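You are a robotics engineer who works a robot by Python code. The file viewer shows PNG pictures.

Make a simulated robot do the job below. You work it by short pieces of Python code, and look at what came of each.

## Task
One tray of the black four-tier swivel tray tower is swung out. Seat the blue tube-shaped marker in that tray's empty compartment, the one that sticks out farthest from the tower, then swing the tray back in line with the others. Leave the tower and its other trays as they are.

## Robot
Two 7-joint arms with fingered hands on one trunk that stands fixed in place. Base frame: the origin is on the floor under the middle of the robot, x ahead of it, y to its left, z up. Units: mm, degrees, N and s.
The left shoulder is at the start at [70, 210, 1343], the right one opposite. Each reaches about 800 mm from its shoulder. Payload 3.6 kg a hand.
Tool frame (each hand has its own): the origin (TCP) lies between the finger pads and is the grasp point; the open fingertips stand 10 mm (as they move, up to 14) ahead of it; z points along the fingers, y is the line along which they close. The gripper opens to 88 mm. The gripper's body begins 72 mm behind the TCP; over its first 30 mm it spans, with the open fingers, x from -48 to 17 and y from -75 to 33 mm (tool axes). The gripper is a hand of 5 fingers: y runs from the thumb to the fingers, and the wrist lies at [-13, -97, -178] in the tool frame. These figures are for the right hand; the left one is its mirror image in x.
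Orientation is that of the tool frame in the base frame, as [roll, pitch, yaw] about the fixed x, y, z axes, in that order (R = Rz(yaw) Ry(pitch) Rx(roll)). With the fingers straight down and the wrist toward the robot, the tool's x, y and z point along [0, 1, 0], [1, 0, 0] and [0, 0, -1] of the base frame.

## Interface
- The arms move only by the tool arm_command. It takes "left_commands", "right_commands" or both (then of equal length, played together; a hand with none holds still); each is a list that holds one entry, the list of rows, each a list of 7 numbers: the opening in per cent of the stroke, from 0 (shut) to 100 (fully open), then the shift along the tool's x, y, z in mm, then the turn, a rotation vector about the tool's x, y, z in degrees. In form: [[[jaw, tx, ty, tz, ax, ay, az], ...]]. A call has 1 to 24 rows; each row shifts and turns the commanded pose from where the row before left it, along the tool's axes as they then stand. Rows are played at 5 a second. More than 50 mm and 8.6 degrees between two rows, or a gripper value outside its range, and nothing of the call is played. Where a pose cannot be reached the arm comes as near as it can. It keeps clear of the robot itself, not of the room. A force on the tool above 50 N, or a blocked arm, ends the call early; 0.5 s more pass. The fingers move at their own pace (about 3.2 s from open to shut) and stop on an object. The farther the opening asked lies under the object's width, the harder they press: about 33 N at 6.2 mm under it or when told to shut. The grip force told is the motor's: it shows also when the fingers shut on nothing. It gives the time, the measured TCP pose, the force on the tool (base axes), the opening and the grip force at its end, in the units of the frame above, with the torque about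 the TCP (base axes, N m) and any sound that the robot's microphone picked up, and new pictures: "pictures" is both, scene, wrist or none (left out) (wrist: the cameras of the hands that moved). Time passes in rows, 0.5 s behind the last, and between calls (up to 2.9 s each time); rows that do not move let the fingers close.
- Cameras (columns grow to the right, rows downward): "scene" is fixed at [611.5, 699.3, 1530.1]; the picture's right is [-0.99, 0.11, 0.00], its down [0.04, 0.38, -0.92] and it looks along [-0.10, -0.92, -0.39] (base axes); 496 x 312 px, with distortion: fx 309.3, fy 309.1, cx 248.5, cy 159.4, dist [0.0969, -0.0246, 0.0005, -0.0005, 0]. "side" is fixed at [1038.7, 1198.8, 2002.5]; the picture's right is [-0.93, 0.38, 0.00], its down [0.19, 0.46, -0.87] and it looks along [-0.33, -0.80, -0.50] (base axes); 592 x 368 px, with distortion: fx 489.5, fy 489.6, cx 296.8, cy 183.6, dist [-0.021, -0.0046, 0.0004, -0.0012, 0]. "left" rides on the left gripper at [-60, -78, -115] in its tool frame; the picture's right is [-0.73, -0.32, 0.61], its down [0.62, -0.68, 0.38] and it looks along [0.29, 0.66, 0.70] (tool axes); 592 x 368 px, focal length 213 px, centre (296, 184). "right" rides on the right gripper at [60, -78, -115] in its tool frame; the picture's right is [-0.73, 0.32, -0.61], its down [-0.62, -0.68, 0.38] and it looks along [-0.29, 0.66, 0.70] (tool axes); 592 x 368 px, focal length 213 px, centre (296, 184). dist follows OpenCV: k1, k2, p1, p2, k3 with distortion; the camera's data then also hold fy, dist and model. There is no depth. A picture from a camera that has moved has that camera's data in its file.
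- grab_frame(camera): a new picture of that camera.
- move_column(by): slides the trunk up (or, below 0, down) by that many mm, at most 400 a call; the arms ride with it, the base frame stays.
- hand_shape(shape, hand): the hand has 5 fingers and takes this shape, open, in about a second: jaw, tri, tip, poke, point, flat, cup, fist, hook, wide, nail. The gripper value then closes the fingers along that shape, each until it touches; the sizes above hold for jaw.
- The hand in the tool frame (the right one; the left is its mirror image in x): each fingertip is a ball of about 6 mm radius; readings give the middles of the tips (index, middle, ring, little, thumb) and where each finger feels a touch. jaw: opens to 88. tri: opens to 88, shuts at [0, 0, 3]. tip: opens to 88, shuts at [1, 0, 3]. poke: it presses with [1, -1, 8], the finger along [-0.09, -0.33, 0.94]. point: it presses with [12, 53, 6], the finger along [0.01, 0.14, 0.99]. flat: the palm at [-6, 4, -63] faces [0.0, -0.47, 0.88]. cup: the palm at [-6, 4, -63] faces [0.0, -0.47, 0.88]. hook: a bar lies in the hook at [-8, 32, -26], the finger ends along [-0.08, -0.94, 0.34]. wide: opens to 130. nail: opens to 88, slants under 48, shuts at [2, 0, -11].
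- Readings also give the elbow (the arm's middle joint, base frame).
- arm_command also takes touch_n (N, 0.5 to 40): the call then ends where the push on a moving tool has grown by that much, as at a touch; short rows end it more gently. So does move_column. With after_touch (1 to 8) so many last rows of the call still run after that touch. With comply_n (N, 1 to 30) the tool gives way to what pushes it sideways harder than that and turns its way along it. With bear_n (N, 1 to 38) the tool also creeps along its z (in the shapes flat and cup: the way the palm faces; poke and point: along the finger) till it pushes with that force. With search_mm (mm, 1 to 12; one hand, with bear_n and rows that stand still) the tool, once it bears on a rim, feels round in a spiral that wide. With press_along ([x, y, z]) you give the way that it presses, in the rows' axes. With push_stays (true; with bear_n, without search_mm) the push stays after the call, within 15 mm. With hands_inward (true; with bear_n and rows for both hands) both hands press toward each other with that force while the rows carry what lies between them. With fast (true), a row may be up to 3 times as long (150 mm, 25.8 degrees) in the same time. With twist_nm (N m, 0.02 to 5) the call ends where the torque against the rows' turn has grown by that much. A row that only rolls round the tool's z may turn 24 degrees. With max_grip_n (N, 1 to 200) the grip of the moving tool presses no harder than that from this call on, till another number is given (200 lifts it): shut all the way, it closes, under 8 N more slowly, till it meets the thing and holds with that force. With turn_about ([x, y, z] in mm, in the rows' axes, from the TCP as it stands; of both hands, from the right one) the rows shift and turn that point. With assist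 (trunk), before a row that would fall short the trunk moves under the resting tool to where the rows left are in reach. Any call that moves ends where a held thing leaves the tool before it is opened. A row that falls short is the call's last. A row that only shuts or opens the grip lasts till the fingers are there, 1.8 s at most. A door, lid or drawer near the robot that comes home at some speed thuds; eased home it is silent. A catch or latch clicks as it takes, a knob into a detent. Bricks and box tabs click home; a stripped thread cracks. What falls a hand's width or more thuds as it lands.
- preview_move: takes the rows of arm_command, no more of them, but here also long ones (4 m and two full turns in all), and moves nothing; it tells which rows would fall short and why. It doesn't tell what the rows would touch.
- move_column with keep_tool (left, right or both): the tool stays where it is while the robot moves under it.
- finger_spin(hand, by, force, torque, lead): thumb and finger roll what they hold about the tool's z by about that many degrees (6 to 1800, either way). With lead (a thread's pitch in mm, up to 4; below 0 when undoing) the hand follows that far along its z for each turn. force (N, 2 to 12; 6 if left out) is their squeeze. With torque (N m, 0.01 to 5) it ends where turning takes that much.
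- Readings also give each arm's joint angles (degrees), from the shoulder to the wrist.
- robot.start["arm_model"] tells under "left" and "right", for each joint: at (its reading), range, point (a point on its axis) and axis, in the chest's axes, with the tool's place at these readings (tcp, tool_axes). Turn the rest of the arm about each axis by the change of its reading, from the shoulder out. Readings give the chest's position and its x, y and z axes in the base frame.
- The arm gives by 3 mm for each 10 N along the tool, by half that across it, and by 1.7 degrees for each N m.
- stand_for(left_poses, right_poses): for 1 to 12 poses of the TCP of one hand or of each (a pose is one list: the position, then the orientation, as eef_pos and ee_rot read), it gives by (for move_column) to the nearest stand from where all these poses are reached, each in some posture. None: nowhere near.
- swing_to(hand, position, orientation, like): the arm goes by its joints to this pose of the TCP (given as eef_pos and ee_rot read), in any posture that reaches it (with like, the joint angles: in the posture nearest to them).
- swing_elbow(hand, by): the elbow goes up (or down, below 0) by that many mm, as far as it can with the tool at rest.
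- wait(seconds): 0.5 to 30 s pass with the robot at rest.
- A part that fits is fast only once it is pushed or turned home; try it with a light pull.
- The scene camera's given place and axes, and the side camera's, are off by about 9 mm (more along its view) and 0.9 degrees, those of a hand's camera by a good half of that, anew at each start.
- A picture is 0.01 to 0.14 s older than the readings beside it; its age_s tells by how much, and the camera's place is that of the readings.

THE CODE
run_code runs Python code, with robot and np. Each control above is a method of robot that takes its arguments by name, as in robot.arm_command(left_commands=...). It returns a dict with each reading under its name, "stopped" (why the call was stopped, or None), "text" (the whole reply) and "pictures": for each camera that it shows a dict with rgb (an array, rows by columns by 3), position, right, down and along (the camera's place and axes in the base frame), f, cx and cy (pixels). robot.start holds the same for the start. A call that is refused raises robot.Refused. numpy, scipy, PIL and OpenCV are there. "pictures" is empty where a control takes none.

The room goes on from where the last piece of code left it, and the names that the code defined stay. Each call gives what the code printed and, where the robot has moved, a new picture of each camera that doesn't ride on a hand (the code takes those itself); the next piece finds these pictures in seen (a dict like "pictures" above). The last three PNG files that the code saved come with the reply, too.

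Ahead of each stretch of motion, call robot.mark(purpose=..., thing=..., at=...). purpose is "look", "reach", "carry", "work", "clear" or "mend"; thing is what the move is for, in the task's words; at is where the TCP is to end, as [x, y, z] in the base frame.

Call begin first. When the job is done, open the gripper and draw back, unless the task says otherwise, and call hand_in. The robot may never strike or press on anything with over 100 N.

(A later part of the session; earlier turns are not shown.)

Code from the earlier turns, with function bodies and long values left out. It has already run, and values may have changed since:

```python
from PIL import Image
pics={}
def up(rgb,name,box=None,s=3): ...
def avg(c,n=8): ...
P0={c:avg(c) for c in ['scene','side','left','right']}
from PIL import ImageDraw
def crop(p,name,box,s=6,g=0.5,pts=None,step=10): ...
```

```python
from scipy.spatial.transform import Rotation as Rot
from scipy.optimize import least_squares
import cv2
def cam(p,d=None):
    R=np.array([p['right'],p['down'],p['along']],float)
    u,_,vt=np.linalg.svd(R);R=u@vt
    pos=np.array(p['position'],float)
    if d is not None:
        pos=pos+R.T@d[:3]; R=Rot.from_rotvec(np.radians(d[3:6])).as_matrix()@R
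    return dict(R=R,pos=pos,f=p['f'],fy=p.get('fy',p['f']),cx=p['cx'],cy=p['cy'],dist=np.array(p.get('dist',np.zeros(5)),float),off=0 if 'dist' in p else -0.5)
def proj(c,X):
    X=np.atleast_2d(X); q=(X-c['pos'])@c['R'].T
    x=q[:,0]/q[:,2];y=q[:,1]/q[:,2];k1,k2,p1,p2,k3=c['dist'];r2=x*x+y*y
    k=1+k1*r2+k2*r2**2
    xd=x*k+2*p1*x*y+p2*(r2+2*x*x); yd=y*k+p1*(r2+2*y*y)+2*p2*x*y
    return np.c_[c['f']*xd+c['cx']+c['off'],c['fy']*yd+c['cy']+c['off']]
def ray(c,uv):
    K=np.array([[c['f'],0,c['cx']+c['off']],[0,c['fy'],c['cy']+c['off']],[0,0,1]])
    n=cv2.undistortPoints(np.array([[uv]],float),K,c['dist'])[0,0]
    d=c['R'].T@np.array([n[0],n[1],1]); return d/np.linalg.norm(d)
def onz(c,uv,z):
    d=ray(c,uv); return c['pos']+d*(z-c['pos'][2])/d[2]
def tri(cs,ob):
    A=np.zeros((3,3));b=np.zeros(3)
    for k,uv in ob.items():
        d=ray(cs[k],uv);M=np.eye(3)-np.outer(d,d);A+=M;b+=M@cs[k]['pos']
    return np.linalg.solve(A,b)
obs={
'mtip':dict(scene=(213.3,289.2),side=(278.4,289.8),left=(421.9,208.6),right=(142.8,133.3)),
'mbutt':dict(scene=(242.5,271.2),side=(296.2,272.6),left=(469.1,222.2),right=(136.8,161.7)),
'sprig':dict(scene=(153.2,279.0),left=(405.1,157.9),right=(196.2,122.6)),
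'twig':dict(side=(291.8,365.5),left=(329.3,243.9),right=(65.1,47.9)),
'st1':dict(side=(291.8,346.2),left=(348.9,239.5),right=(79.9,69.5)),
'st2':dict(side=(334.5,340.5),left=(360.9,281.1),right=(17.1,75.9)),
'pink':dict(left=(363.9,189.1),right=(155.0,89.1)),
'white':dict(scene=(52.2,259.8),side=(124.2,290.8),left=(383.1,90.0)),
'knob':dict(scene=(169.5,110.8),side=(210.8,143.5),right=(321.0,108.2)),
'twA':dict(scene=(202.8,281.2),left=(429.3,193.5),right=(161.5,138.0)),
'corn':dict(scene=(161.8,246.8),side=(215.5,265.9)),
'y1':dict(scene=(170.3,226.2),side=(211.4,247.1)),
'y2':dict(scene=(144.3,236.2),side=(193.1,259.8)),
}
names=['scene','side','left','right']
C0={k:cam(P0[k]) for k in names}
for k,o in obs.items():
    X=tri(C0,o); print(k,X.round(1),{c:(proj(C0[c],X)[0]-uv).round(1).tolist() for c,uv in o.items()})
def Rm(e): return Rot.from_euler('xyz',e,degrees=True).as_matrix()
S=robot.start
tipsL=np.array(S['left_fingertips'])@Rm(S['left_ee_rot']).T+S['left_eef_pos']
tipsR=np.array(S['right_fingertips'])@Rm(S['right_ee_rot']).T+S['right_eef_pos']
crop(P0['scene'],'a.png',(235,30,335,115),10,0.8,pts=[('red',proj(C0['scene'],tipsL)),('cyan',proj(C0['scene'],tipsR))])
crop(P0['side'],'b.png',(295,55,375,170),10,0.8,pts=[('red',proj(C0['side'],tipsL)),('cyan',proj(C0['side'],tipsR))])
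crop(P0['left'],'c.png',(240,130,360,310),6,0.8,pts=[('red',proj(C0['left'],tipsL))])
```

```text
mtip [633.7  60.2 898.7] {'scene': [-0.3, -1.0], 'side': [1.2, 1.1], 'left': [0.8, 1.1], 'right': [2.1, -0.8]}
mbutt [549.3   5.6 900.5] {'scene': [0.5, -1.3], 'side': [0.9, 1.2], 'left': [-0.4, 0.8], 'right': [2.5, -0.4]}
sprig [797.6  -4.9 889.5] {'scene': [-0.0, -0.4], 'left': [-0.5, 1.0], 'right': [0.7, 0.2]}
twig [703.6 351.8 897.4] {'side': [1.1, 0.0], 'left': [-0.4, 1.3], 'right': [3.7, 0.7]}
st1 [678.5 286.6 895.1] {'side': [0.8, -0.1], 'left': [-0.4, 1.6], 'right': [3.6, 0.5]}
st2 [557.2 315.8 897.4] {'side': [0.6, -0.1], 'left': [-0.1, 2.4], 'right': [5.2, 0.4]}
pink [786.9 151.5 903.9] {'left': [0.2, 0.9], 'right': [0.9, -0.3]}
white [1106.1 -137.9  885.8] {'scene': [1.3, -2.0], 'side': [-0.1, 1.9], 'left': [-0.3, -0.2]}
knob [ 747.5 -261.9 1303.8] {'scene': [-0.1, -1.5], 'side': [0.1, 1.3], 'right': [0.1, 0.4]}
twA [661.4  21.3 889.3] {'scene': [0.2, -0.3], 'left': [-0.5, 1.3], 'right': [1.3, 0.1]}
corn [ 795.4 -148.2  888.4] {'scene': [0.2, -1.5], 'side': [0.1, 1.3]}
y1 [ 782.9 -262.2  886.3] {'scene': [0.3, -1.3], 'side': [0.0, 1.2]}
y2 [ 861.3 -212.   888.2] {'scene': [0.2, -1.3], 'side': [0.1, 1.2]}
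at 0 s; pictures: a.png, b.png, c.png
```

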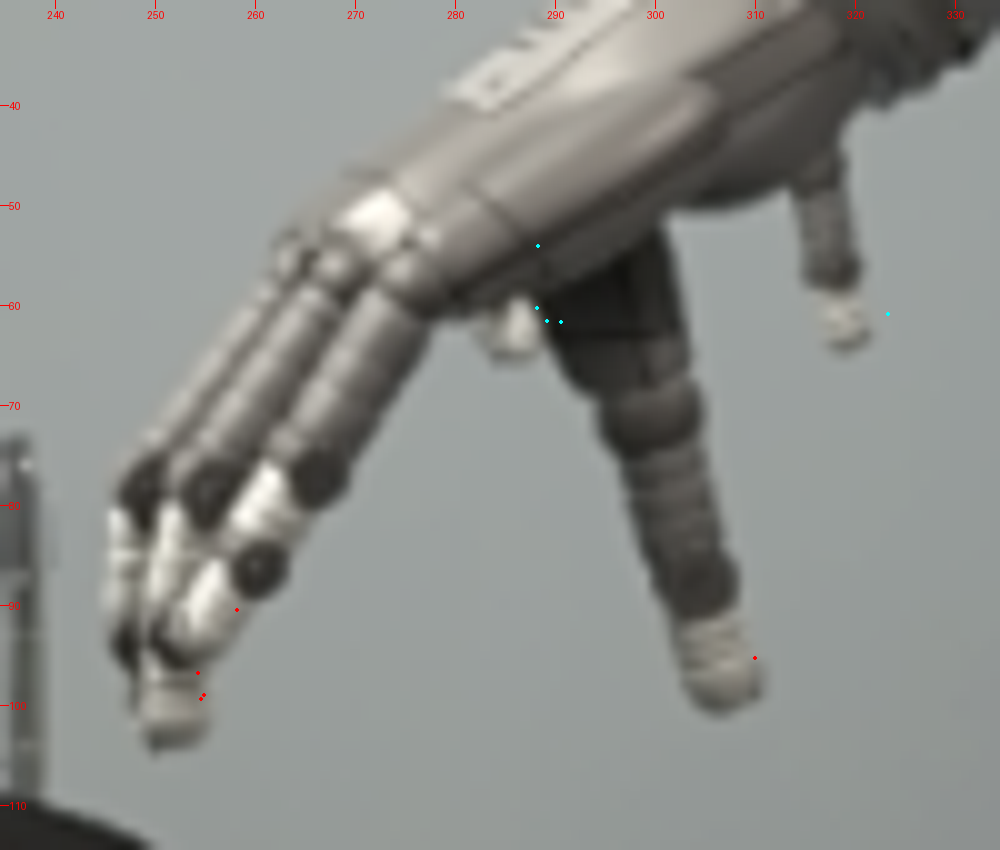

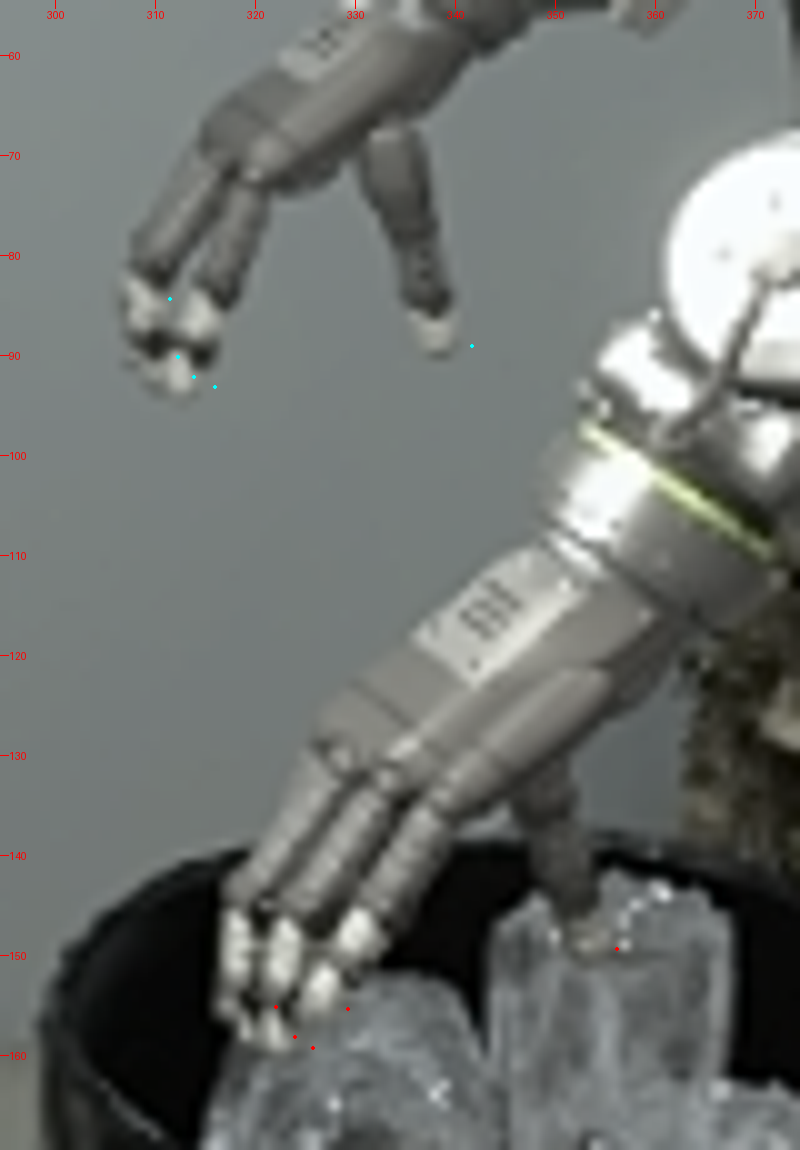

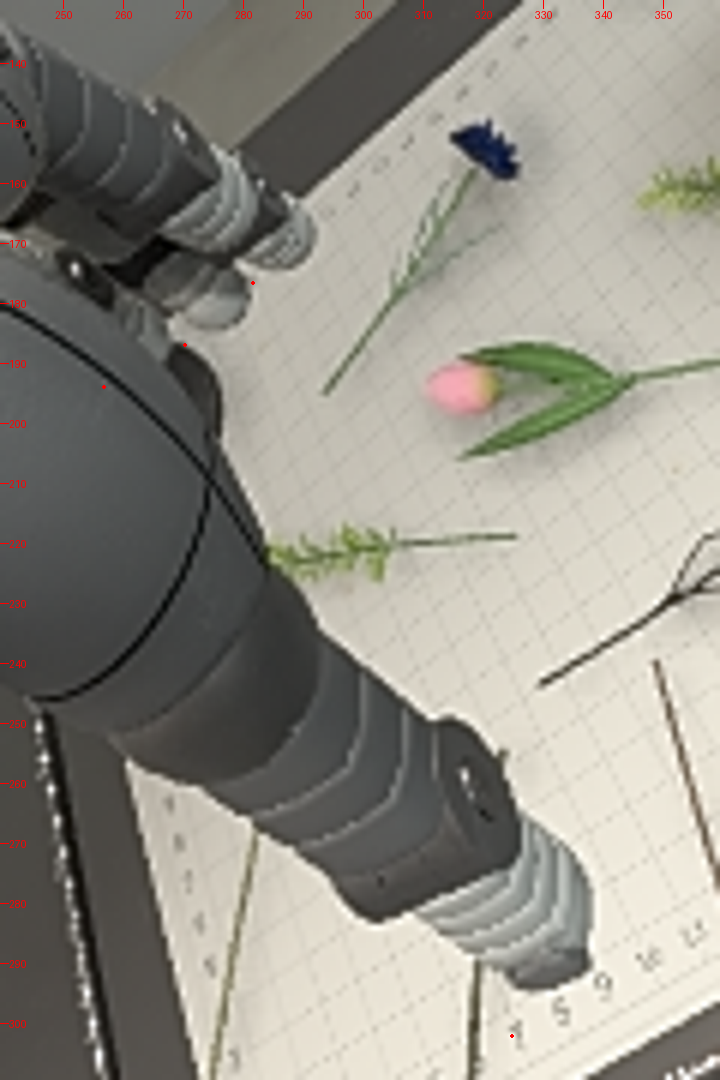

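```python
gcp=[('scene',tipsL[4],(306.6,97.4),.8),('scene',tipsR[4],(318.9,62.4),.8),('scene',tipsL[2],(251.7,101.3),.8),('scene',tipsL[3],(254,92.5),1.2),('scene',tipsR[0],(286,63.5),1),
('side',tipsR[4],(338.2,88),.8),('side',tipsR[0],(312.5,92),.8),('side',tipsL[4],(353,148.3),.8),('side',tipsL[2],(322,157.6),.8),
('left',tipsL[0],(286.5,168.5),3),('left',tipsL[1],(275.5,178.5),3),('left',tipsL[4],(329,286),5),
('right',tipsR[0],(306,168),3),('right',tipsR[1],(318,179),3),('right',tipsR[4],(257.5,303),5)]
print(proj(C0['right'],tipsR))
keys=list(obs)
flat=['sprig','twig','st1','st2','pink','white','corn','y1','y2']
def res(x):
    cs={k:cam(P0[k],x[6*i:6*i+6]) for i,k in enumerate(names)}
    X=x[24:-1].reshape(-1,3);r=[]
    for k,Xi in zip(keys,X):
        for c,uv in obs[k].items(): r+=list((proj(cs[c],Xi)[0]-uv)/0.5)
        if k in flat: r.append((Xi[2]-x[-1])/2.5)
    for c,Xi,uv,s in gcp: r+=list((proj(cs[c],Xi)[0]-uv)/s)
    for i,k in enumerate(names):
        sc=1 if i<2 else .6
        r+=list(x[6*i:6*i+6]/(sc*np.array([5,5,8,.55,.55,.55])))
    return np.array(r)
x0=np.r_[np.zeros(24),np.concatenate([tri(C0,obs[k]) for k in keys]),890]
sol=least_squares(res,x0);x=sol.x
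print(sol.cost,len(sol.fun));print(x[:24].reshape(4,6).round(2),x[-1])
D={k:x[6*i:6*i+6] for i,k in enumerate(names)}
C={k:cam(P0[k],D[k]) for k in names}
XP=dict(zip(keys,x[24:-1].reshape(-1,3)))
for k,o in obs.items():
    X=XP[k]; print(k,X.round(1),{c:(proj(C[c],X)[0]-uv).round(1).tolist() for c,uv in o.items()})
for c,Xi,uv,s in gcp: print(c,(proj(C[c],Xi)[0]-uv).round(1))
sd=np.sqrt(np.diag(np.linalg.inv(sol.jac.T@sol.jac)));print(sd[24:30])
```

```text
[[305.10932075 174.73809362]
 [316.63196758 185.04151121]
 [329.37504746 194.13078718]
 [352.97734815 198.57720074]
 [258.77124091 298.34871862]]
17.079441870648576 137
[[-1.01 -1.98 -2.9  -0.11 -0.65 -0.35]
 [ 1.88  1.86  1.06  0.04 -0.29 -0.2 ]
 [-2.98  4.88 -9.01  0.22 -0.12  0.21]
 [-0.57  2.87  6.04  0.02  0.1  -0.12]] 892.3003278417995
mtip [627.9  59.8 898.1] {'scene': [-0.4, 0.3], 'side': [0.1, -0.1], 'left': [0.8, 0.0], 'right': [-0.1, -0.7]}
mbutt [542.7   4.7 899.2] {'scene': [0.3, -0.2], 'side': [-0.1, -0.0], 'left': [-0.5, -0.1], 'right': [0.0, 0.5]}
sprig [790.7  -6.5 892.6] {'scene': [-0.1, 0.1], 'left': [0.2, -0.1], 'right': [-0.2, -0.1]}
twig [699.5 353.7 893.4] {'side': [0.2, 0.1], 'left': [0.1, -0.1], 'right': [0.1, -0.0]}
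st1 [674.  288.2 891.5] {'side': [-0.2, -0.1], 'left': [-0.1, 0.3], 'right': [0.1, -0.0]}
st2 [552.5 318.1 892.9] {'side': [-0.3, -0.0], 'left': [-0.2, 0.5], 'right': [0.1, 0.1]}
pink [790.1 153.7 892. ] {'left': [0.1, -0.2], 'right': [-0.2, -0.0]}
white [1095.6 -133.9  892. ] {'scene': [0.3, -0.1], 'side': [-0.0, 0.3], 'left': [-0.3, -0.3]}
knob [ 736.7 -261.9 1304.4] {'scene': [-0.0, -0.0], 'side': [-0.0, -0.1], 'right': [-0.1, 0.0]}
twA [655.3  19.6 891.3] {'scene': [-0.0, -0.1], 'left': [-0.1, -0.0], 'right': [-0.1, 0.1]}
corn [ 786.4 -144.   892.3] {'scene': [-0.0, 0.0], 'side': [0.0, -0.0]}
y1 [ 772.8 -255.4  891.9] {'scene': [-0.1, -0.0], 'side': [0.1, -0.1]}
y2 [ 851.4 -208.3  892.2] {'scene': [-0.0, 0.1], 'side': [0.0, -0.1]}
scene [-0.4 -0.2]
scene [0.1 0. ]
scene [-0.1 -0.1]
scene [0.8 0.3]
scene [ 0.6 -0.2]
side [ 0.2 -0. ]
side [0.1 0.2]
side [-0.1 -0.2]
side [0.5 0.5]
left [-1.2  2.1]
left [-1.1  2.2]
left [-2.1 -1.8]
right [0.5 2.9]
right [0.4 2.6]
right [ 1.  -3.9]
[2.03512531 2.22956775 3.14622275 1.91415258 2.19241886 3.10641888]
at 0 s; pictures: none, as the robot has not moved
```

```python
cr={'scene':((125,95),6),'side':((185,120),7),'left':((360,0),5.5),'right':((110,50),5.5)}
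def px(c,l): 
    o,s=cr[c]; return [(o[0]+a/s-.5,o[1]+b/s-.5) for a,b in l]
rim={
3:dict(scene=[(305,160),(767,148),(630,82),(400,98),(340,122),(730,108),(550,213),(620,212),(700,197)],
 side=[(225,195),(460,66),(730,205),(300,102),(650,112),(500,322),(640,293),(700,255)],
 right=[(740,131),(900,177),(1050,283),(1150,390),(1200,480),(612,260),(925,715),(1100,780)],
 left=[(563,130),(600,240),(750,310),(900,323),(1200,295)]),
2:dict(scene=[(69,465),(130,392),(250,343),(450,317),(600,340),(659,385),(550,470),(400,512),(200,530),(100,505)],
 side=[(100,550),(150,460),(640,415),(657,470),(600,555),(500,615),(300,656),(150,625)],
 left=[(145,500),(180,395),(300,265),(450,180),(555,137),(200,615),(330,680),(500,702),(700,686),(1000,600),(1200,490)],
 right=[(475,240),(500,150),(620,87),(720,108),(497,350),(557,470)]),
1:dict(scene=[(765,505),(720,450),(690,612),(550,638),(430,620)],side=[(732,560),(690,490),(640,680),(500,711)],
 left=[(645,775),(750,840),(950,867),(1200,845)],right=[(437,610),(470,510),(500,790),(640,920),(800,950),(930,905),(967,815)]),
0:dict(scene=[(765,690),(700,790),(550,828),(400,780),(355,705)],side=[(733,750),(680,845),(520,890),(340,835)],
 left=[(607,800),(660,925),(800,995),(1000,1008),(1200,975)],right=[(379,710),(420,860),(560,975),(700,1000)])}
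def circ(c,r,n=720):
    a=np.linspace(0,2*np.pi,n); return np.c_[c[0]+r*np.cos(a),c[1]+r*np.sin(a),np.full(n,c[2])]
def sd_curve(Q,uv):
    d=np.linalg.norm(Q[:-1]-uv,axis=1);i=d.argmin();t=Q[i+1]-Q[i];t/=np.linalg.norm(t);v=uv-Q[i]
    return t[0]*v[1]-t[1]*v[0]
T={}
for t,o in rim.items():
    def rr(x):
        r=[]
        for c,l in o.items():
            Q=proj(C[c],circ(x[:3],x[3]))
            r+=[sd_curve(Q,np.array(uv)) for uv in px(c,l)]
        return np.array(r)
    x0=[620,-210,1000+95*t,110] if t!=2 else [690,-140,1190,110]
    s=least_squares(rr,x0,loss='soft_l1',diff_step=1e-4);T[t]=s.x
    v=s.x[:2]-XP['knob'][:2]
    print(t,s.x.round(1),np.abs(s.fun).mean().round(2),np.abs(s.fun).max().round(2),np.linalg.norm(v).round(1),np.degrees(np.arctan2(v[1],v[0])).round(1))
def ov(c): return [(col,proj(C[c],circ(T[t][:3],T[t][3],60))) for t,col in zip(range(4),['red','cyan','yellow','lime'])]
crop(P0['scene'],'a.png',(125,95,275,305),6,pts=ov('scene'))
crop(P0['left'],'b.png',(360,0,592,240),5.5,0.5,pts=ov('left'))
# divider of the swung tray
for nm,o in {'d1':dict(scene=px('scene',[(325,355)])[0],side=px('side',[(255,430)])[0]),'d1b':dict(scene=px('scene',[(328,412)])[0],side=px('side',[(260,490)])[0])}.items(): print(nm,tri(C,o))
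for z in [1185,1190,1195]:
  print(z)
  for c,l in dict(scene=[(325,355),(545,468)],side=[(255,430),(595,546)],left=[(738,398),(643,678)],right=[(500,335),(590,360)]).items():
    print(c,[onz(C[c],uv,z).round(1)[:2] for uv in px(c,l)])
```

```text
3 [ 606.8 -217.1 1285.9  126.6] 1.73 7.12 137.5 161.0
2 [ 691.5 -145.6 1180.4  135.3] 2.48 8.63 124.8 111.3
1 [ 625.7 -231.  1074.1  145. ] 1.26 4.78 115.2 164.4
0 [ 603.3 -211.9  965.4  118.6] 1.84 8.29 142.5 159.4
d1 [ 719.40611734 -236.97757337 1171.49690904]
d1b [ 720.34465316 -233.28026667 1140.03297483]
1185
scene [array([ 715.3, -203. ]), array([608. , -51.5])]
side [array([ 724.9, -212.8]), array([610.5, -50.7])]
left [array([ 647.3, -139. ]), array([593.2, -62.3])]
right [array([587.5, -71.7]), array([608.2, -98.5])]
1190
scene [array([ 713.8, -190.1]), array([608.1, -40.7])]
side [array([ 726.8, -204.1]), array([613.1, -43. ])]
left [array([ 644. , -135.6]), array([590.6, -60. ])]
right [array([583.1, -73.2]), array([603.5, -99.6])]
1195
scene [array([ 712.4, -177.1]), array([608.1, -29.9])]
side [array([ 728.8, -195.4]), array([615.8, -35.4])]
left [array([ 640.6, -132.2]), array([588. , -57.7])]
right [array([578.6, -74.8]), array([ 598.7, -100.8])]
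at 0 s; pictures: a.png, b.png
```

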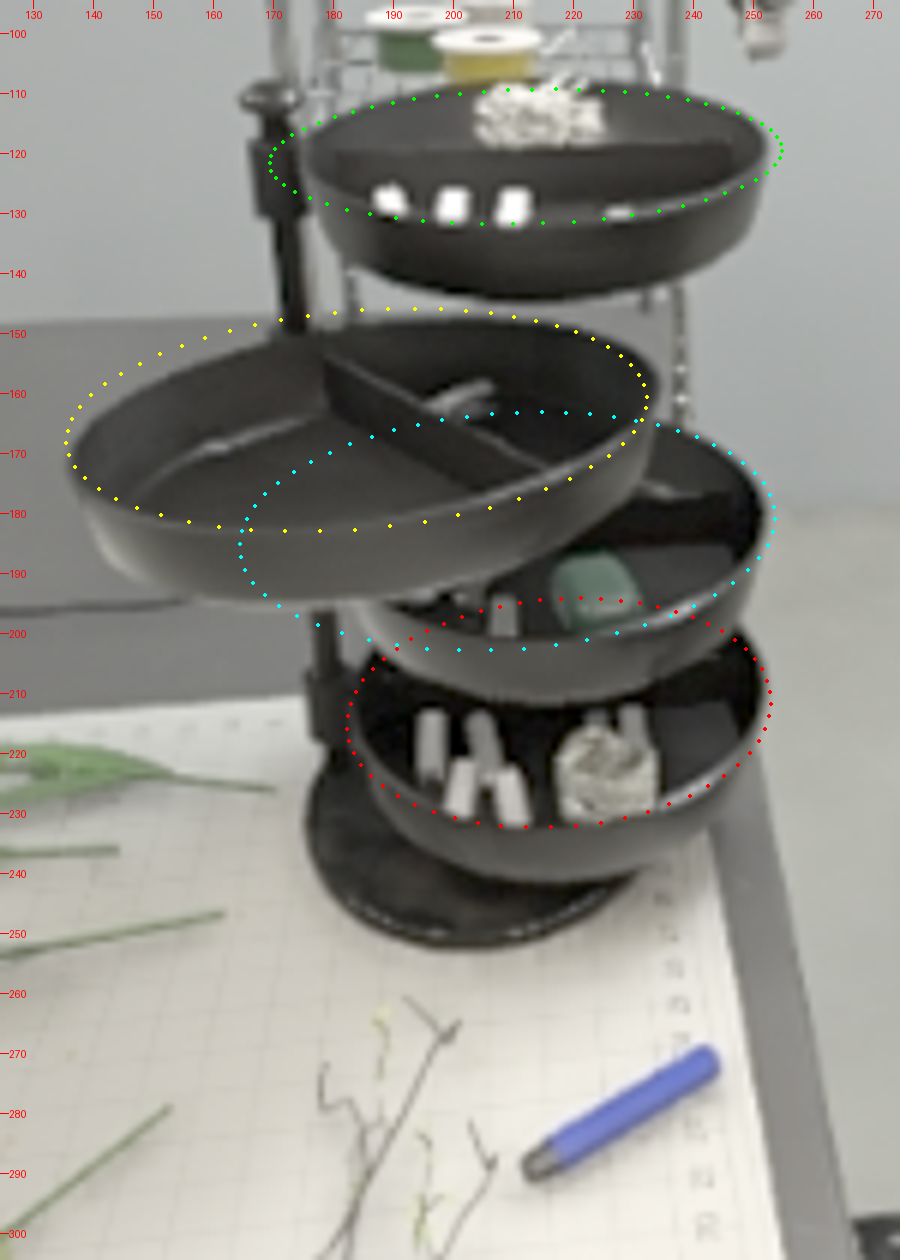

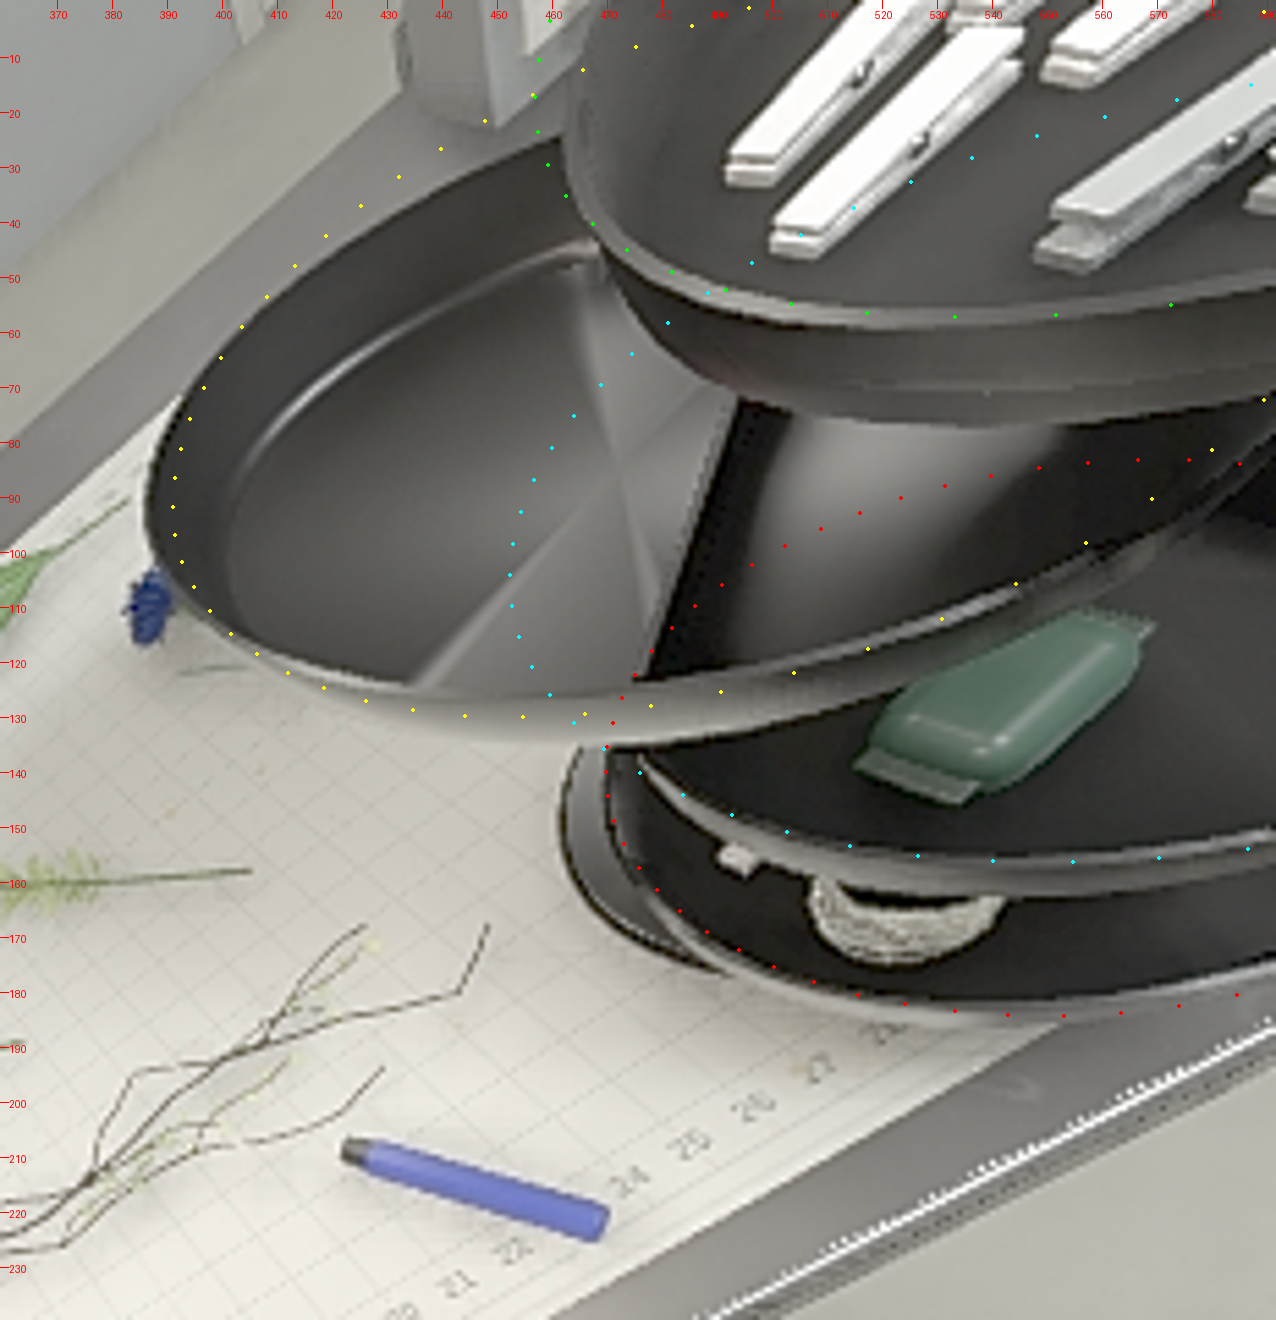

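```python
def ell(post,L,a,b,th,z,n=720,off=0):
    t=np.linspace(0,2*np.pi,n);u=np.array([np.cos(np.radians(th)),np.sin(np.radians(th))]);v=np.array([-u[1],u[0]])
    xy=np.array(post)+np.outer(L+a*np.cos(t),u)+np.outer(off+b*np.sin(t),v)
    return np.c_[xy,np.full(n,z)]
def rr(x):
    r=[]
    for t,o in rim.items():
        for c,l in o.items():
            Q=proj(C[c],ell(x[:2],x[2],x[3],x[4],x[5+t],x[9+t]))
            r+=[sd_curve(Q,np.array(uv)) for uv in px(c,l)]
    r+=list((x[:2]-XP['knob'][:2])/2)
    return np.array(r)
s=least_squares(rr,[737,-262,130,110,140,162,162,115,162,965,1072,1180,1286],loss='soft_l1',diff_step=1e-4)
E=s.x;print(E.round(1),np.abs(s.fun).mean(),np.abs(s.fun).max())
def ov(c,cc=None): return [(col,proj(cc or C[c],ell(E[:2],*E[2:5],E[5+t],E[9+t],60))) for t,col in zip(range(4),['red','cyan','yellow','lime'])]
crop(P0['scene'],'a.png',(125,95,275,305),6,pts=ov('scene'))
crop(P0['left'],'b.png',(360,0,592,240),5.5,0.5,pts=ov('left'))
crop(P0['right'],'c.png',(110,50,350,250),5.5,0.55,pts=ov('right'))
for z in [1168,1172,1176]:
  print(z)
  for c,l in dict(scene=[(325,355),(545,468)],side=[(255,430),(595,546)],left=[(738,398),(643,678)],right=[(500,335),(590,360)]).items():
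    print(c,[onz(C[c],uv,z).round(1)[:2] for uv in px(c,l)])
for z in [1135,1140,1145]: print(onz(C['left'],px('left',[(617,468)])[0],z))
```

```text
[ 736.2 -259.1  140.9  114.7  138.7  165.8  166.1  110.9  166.   966.7
 1073.5 1184.8 1286.5] 1.0397087938384428 5.419723744555093
1168
scene [array([ 720.3, -247.2]), array([607.8, -88.3])]
side [array([ 718.4, -242.2]), array([601.6, -76.8])]
left [array([ 658.8, -150.4]), array([602.1, -70.1])]
right [array([602.7, -66.6]), array([624.3, -94.6])]
1172
scene [array([ 719.2, -236.8]), array([607.8, -79.6])]
side [array([ 720. , -235.3]), array([603.7, -70.6])]
left [array([ 656.1, -147.7]), array([600. , -68.3])]
right [array([599.1, -67.8]), array([620.5, -95.5])]
1176
scene [array([ 718. , -226.4]), array([607.9, -71. ])]
side [array([ 721.5, -228.4]), array([605.8, -64.5])]
left [array([ 653.4, -145. ]), array([597.9, -66.4])]
right [array([595.6, -69. ]), array([616.7, -96.4])]
[ 688.45456671 -138.30273477 1135.        ]
[ 685.00173876 -135.35508245 1140.        ]
[ 681.5489108  -132.40743014 1145.        ]
at 0 s; pictures: a.png, b.png, c.png
```

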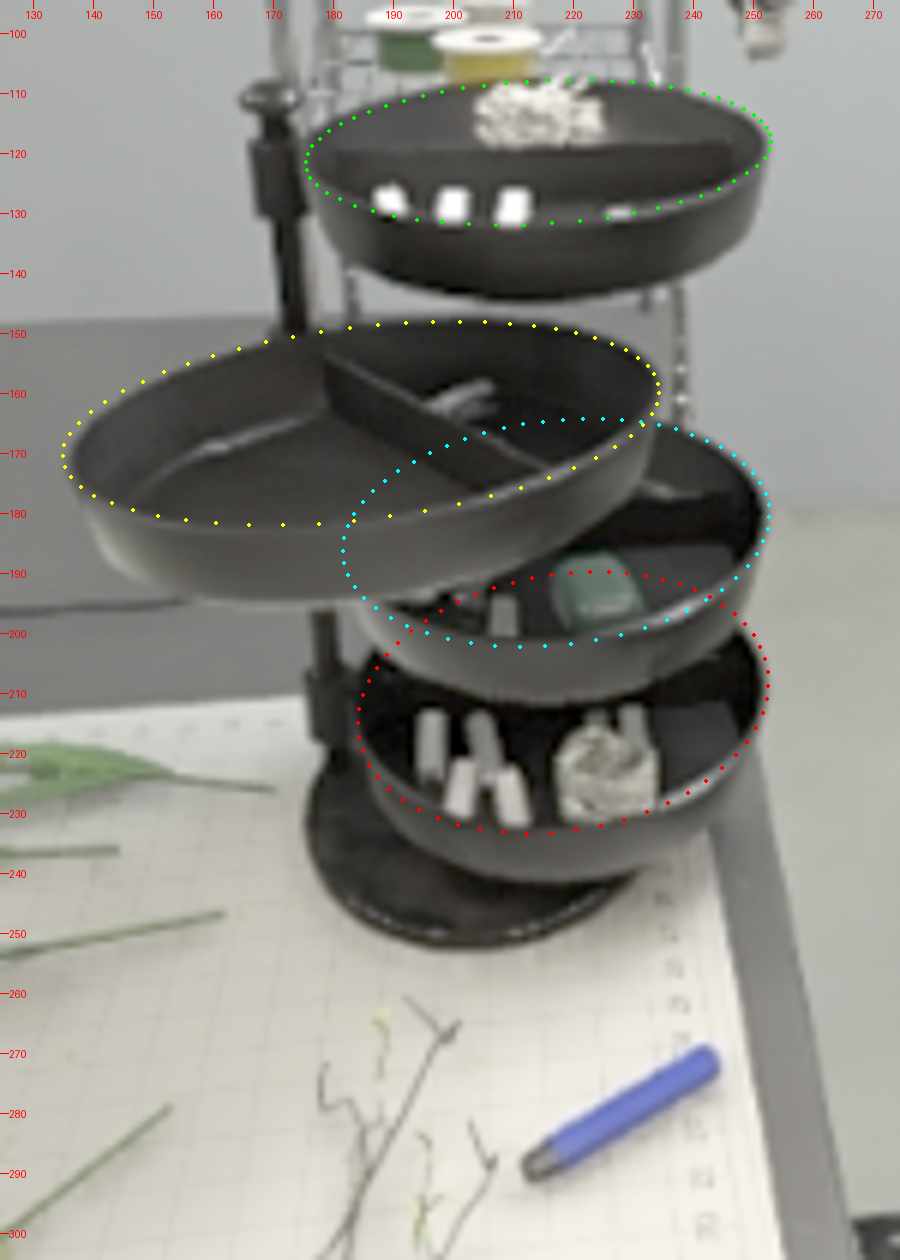

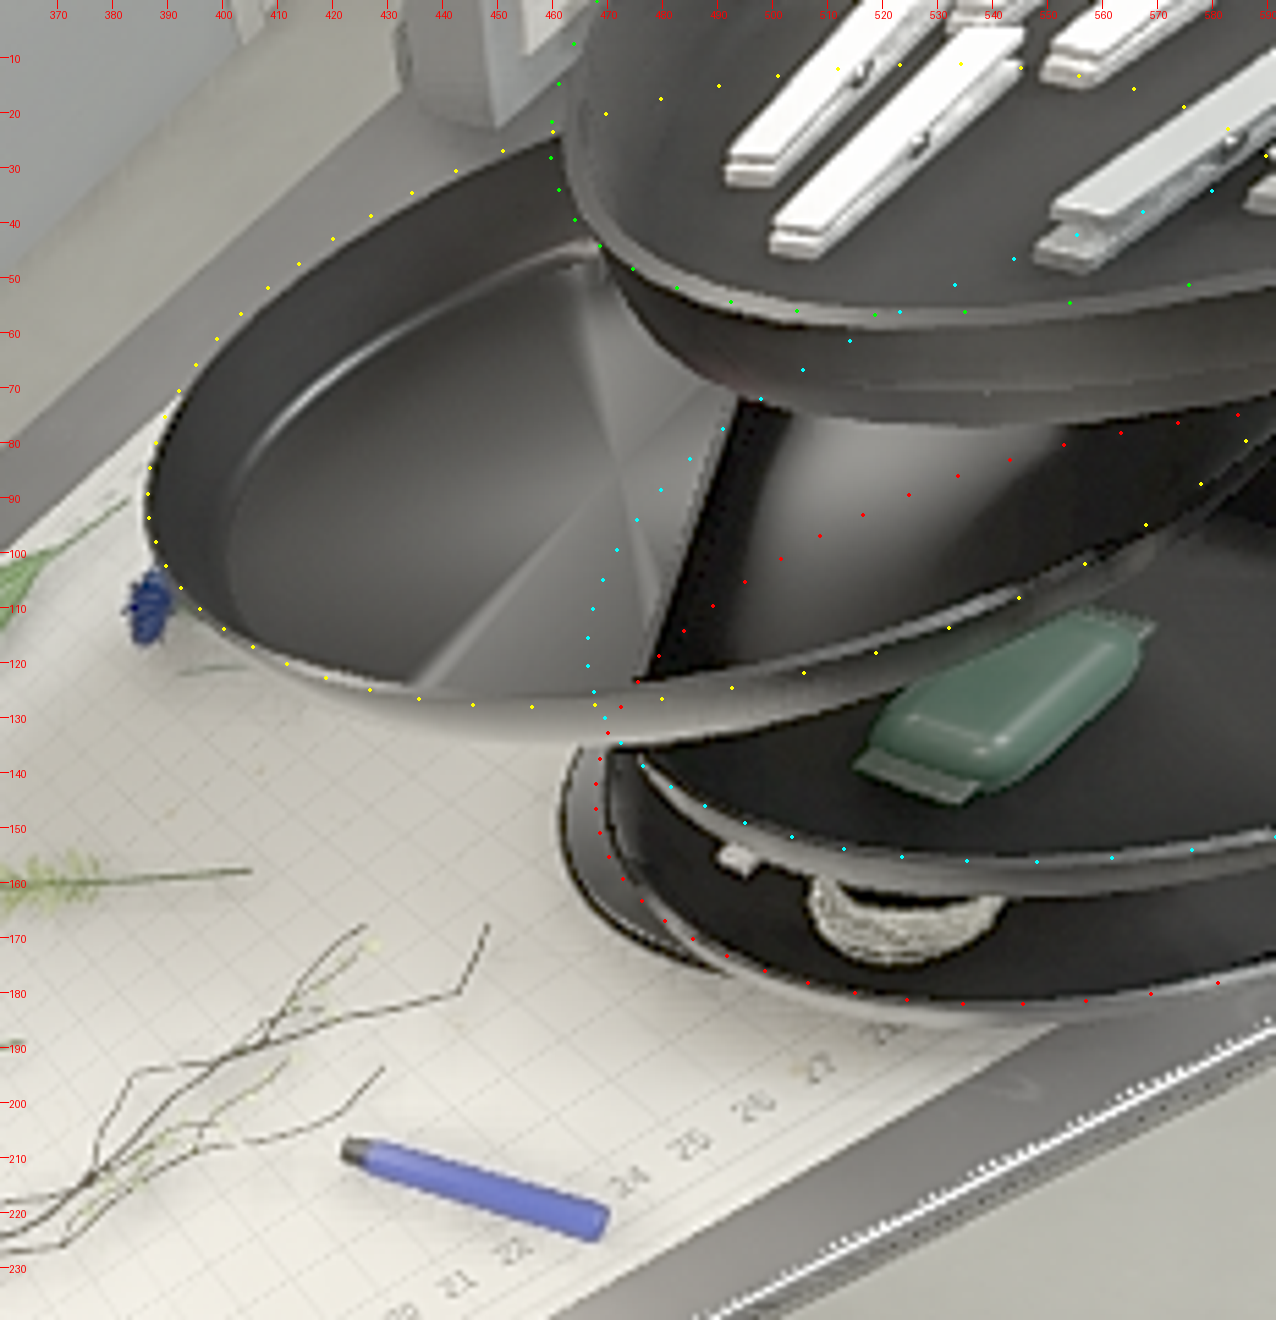

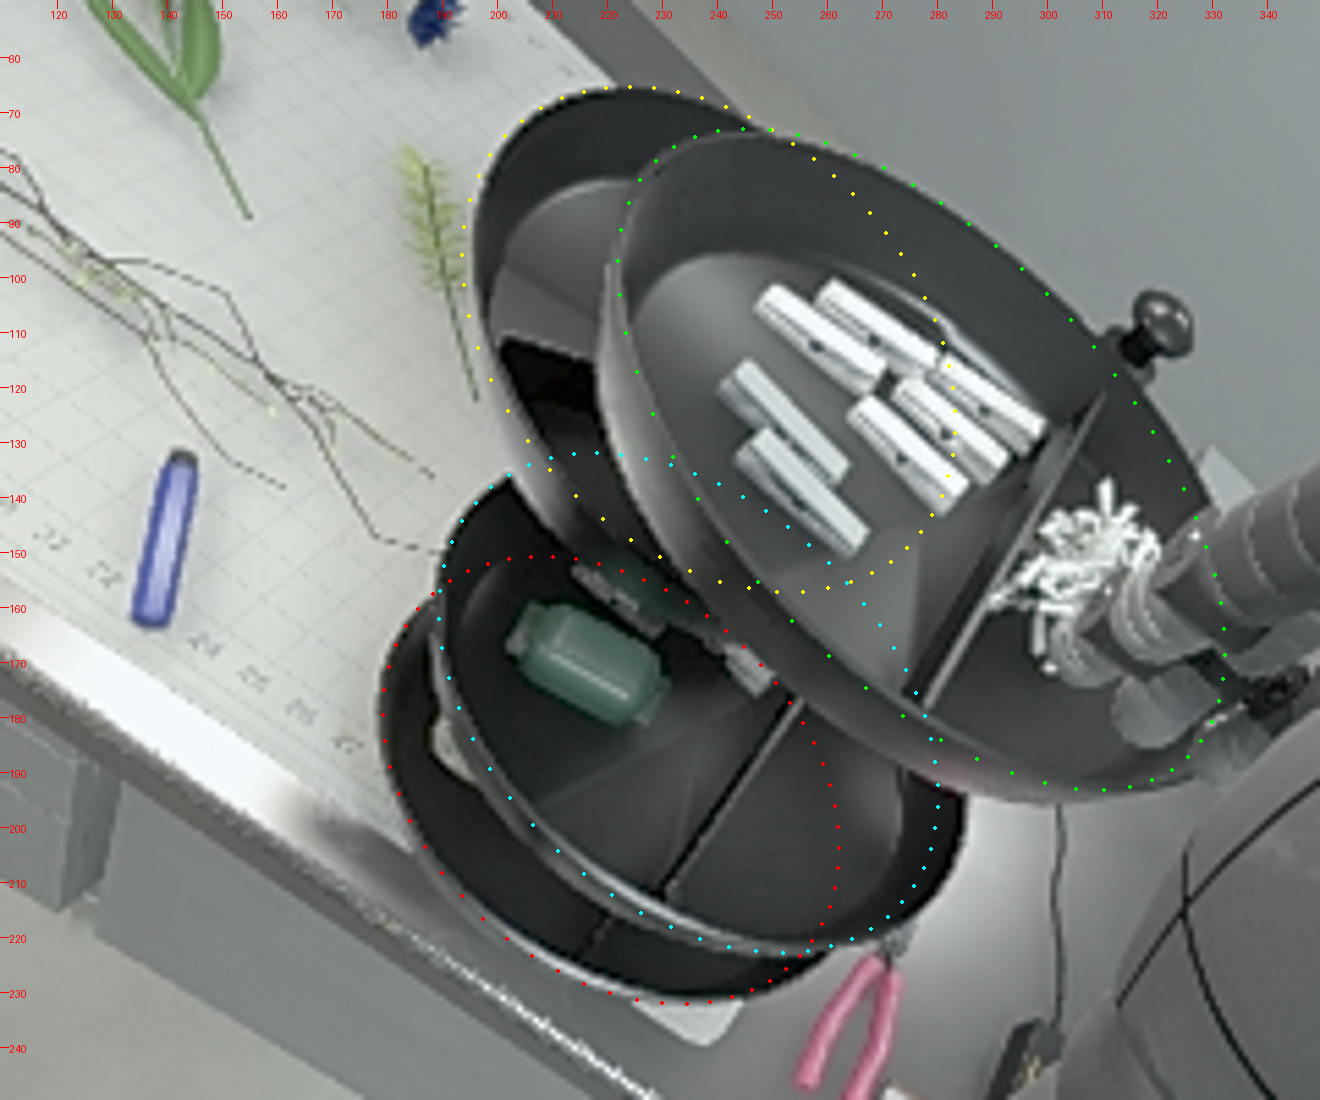

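```python
def rr(x):
    r=[]
    for t,o in rim.items():
        for c,l in o.items():
            Q=proj(C[c],ell(x[:2],x[2],x[3],x[4],x[5+t],x[9+t],off=x[13]))
            r+=[sd_curve(Q,np.array(uv)) for uv in px(c,l)]
    r+=list((x[:2]-XP['knob'][:2])/2)
    return np.array(r)
s=least_squares(rr,[737,-262,130,110,140,180,180,125,180,965,1072,1180,1286,-30],loss='soft_l1',diff_step=1e-4)
E=s.x;print(E.round(1),np.abs(s.fun).mean(),np.abs(s.fun).max())
def tray(t,th=None,n=720,dz=0,dr=0): return ell(E[:2],E[2],E[3]+dr,E[4]+dr,E[5+t] if th is None else th,E[9+t]+dz,n,off=E[13])
def ov(cc,th=None): return [(col,proj(cc,tray(t,th if t==2 else None,60))) for t,col in zip(range(4),['red','cyan','yellow','lime'])]
def ov2(cc): return ov(cc)+[('magenta',proj(cc,tray(t,None,60,-44,-10))) for t in (2,3)]
crop(P0['scene'],'a.png',(125,95,275,305),6,pts=ov2(C['scene']))
crop(P0['left'],'b.png',(360,0,592,240),5.5,0.5,pts=ov2(C['left']))
crop(P0['right'],'c.png',(110,50,350,250),5.5,0.55,pts=ov2(C['right']))
# base
for c,l in dict(scene=[(306,820),(340,905),(470,948),(600,908)],side=[(228,870),(300,985),(450,1022),(590,965)],left=[(558,820),(600,915),(700,970)]).items():
    print(c,[onz(C[c],uv,895).round(1)[:2] for uv in px(c,l)])
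```

```text
[ 736.4 -261.7  134.8  116.5  142.8  178.6  179.3  123.9  178.3  967.5
 1074.5 1182.8 1287.5  -28.6] 0.572069007621039 2.5872731770892026
scene [array([ 750.8, -218.4]), array([ 725.7, -139. ]), array([656.7, -94.6]), array([ 588.6, -117.4])]
side [array([ 749.6, -262.7]), array([ 740.3, -155. ]), array([679. , -98.1]), array([ 599.3, -113.6])]
left [array([ 708.5, -119.7]), array([657.1, -96.1]), array([ 611.4, -102.4])]
at 0 s; pictures: a.png, b.png, c.png
```

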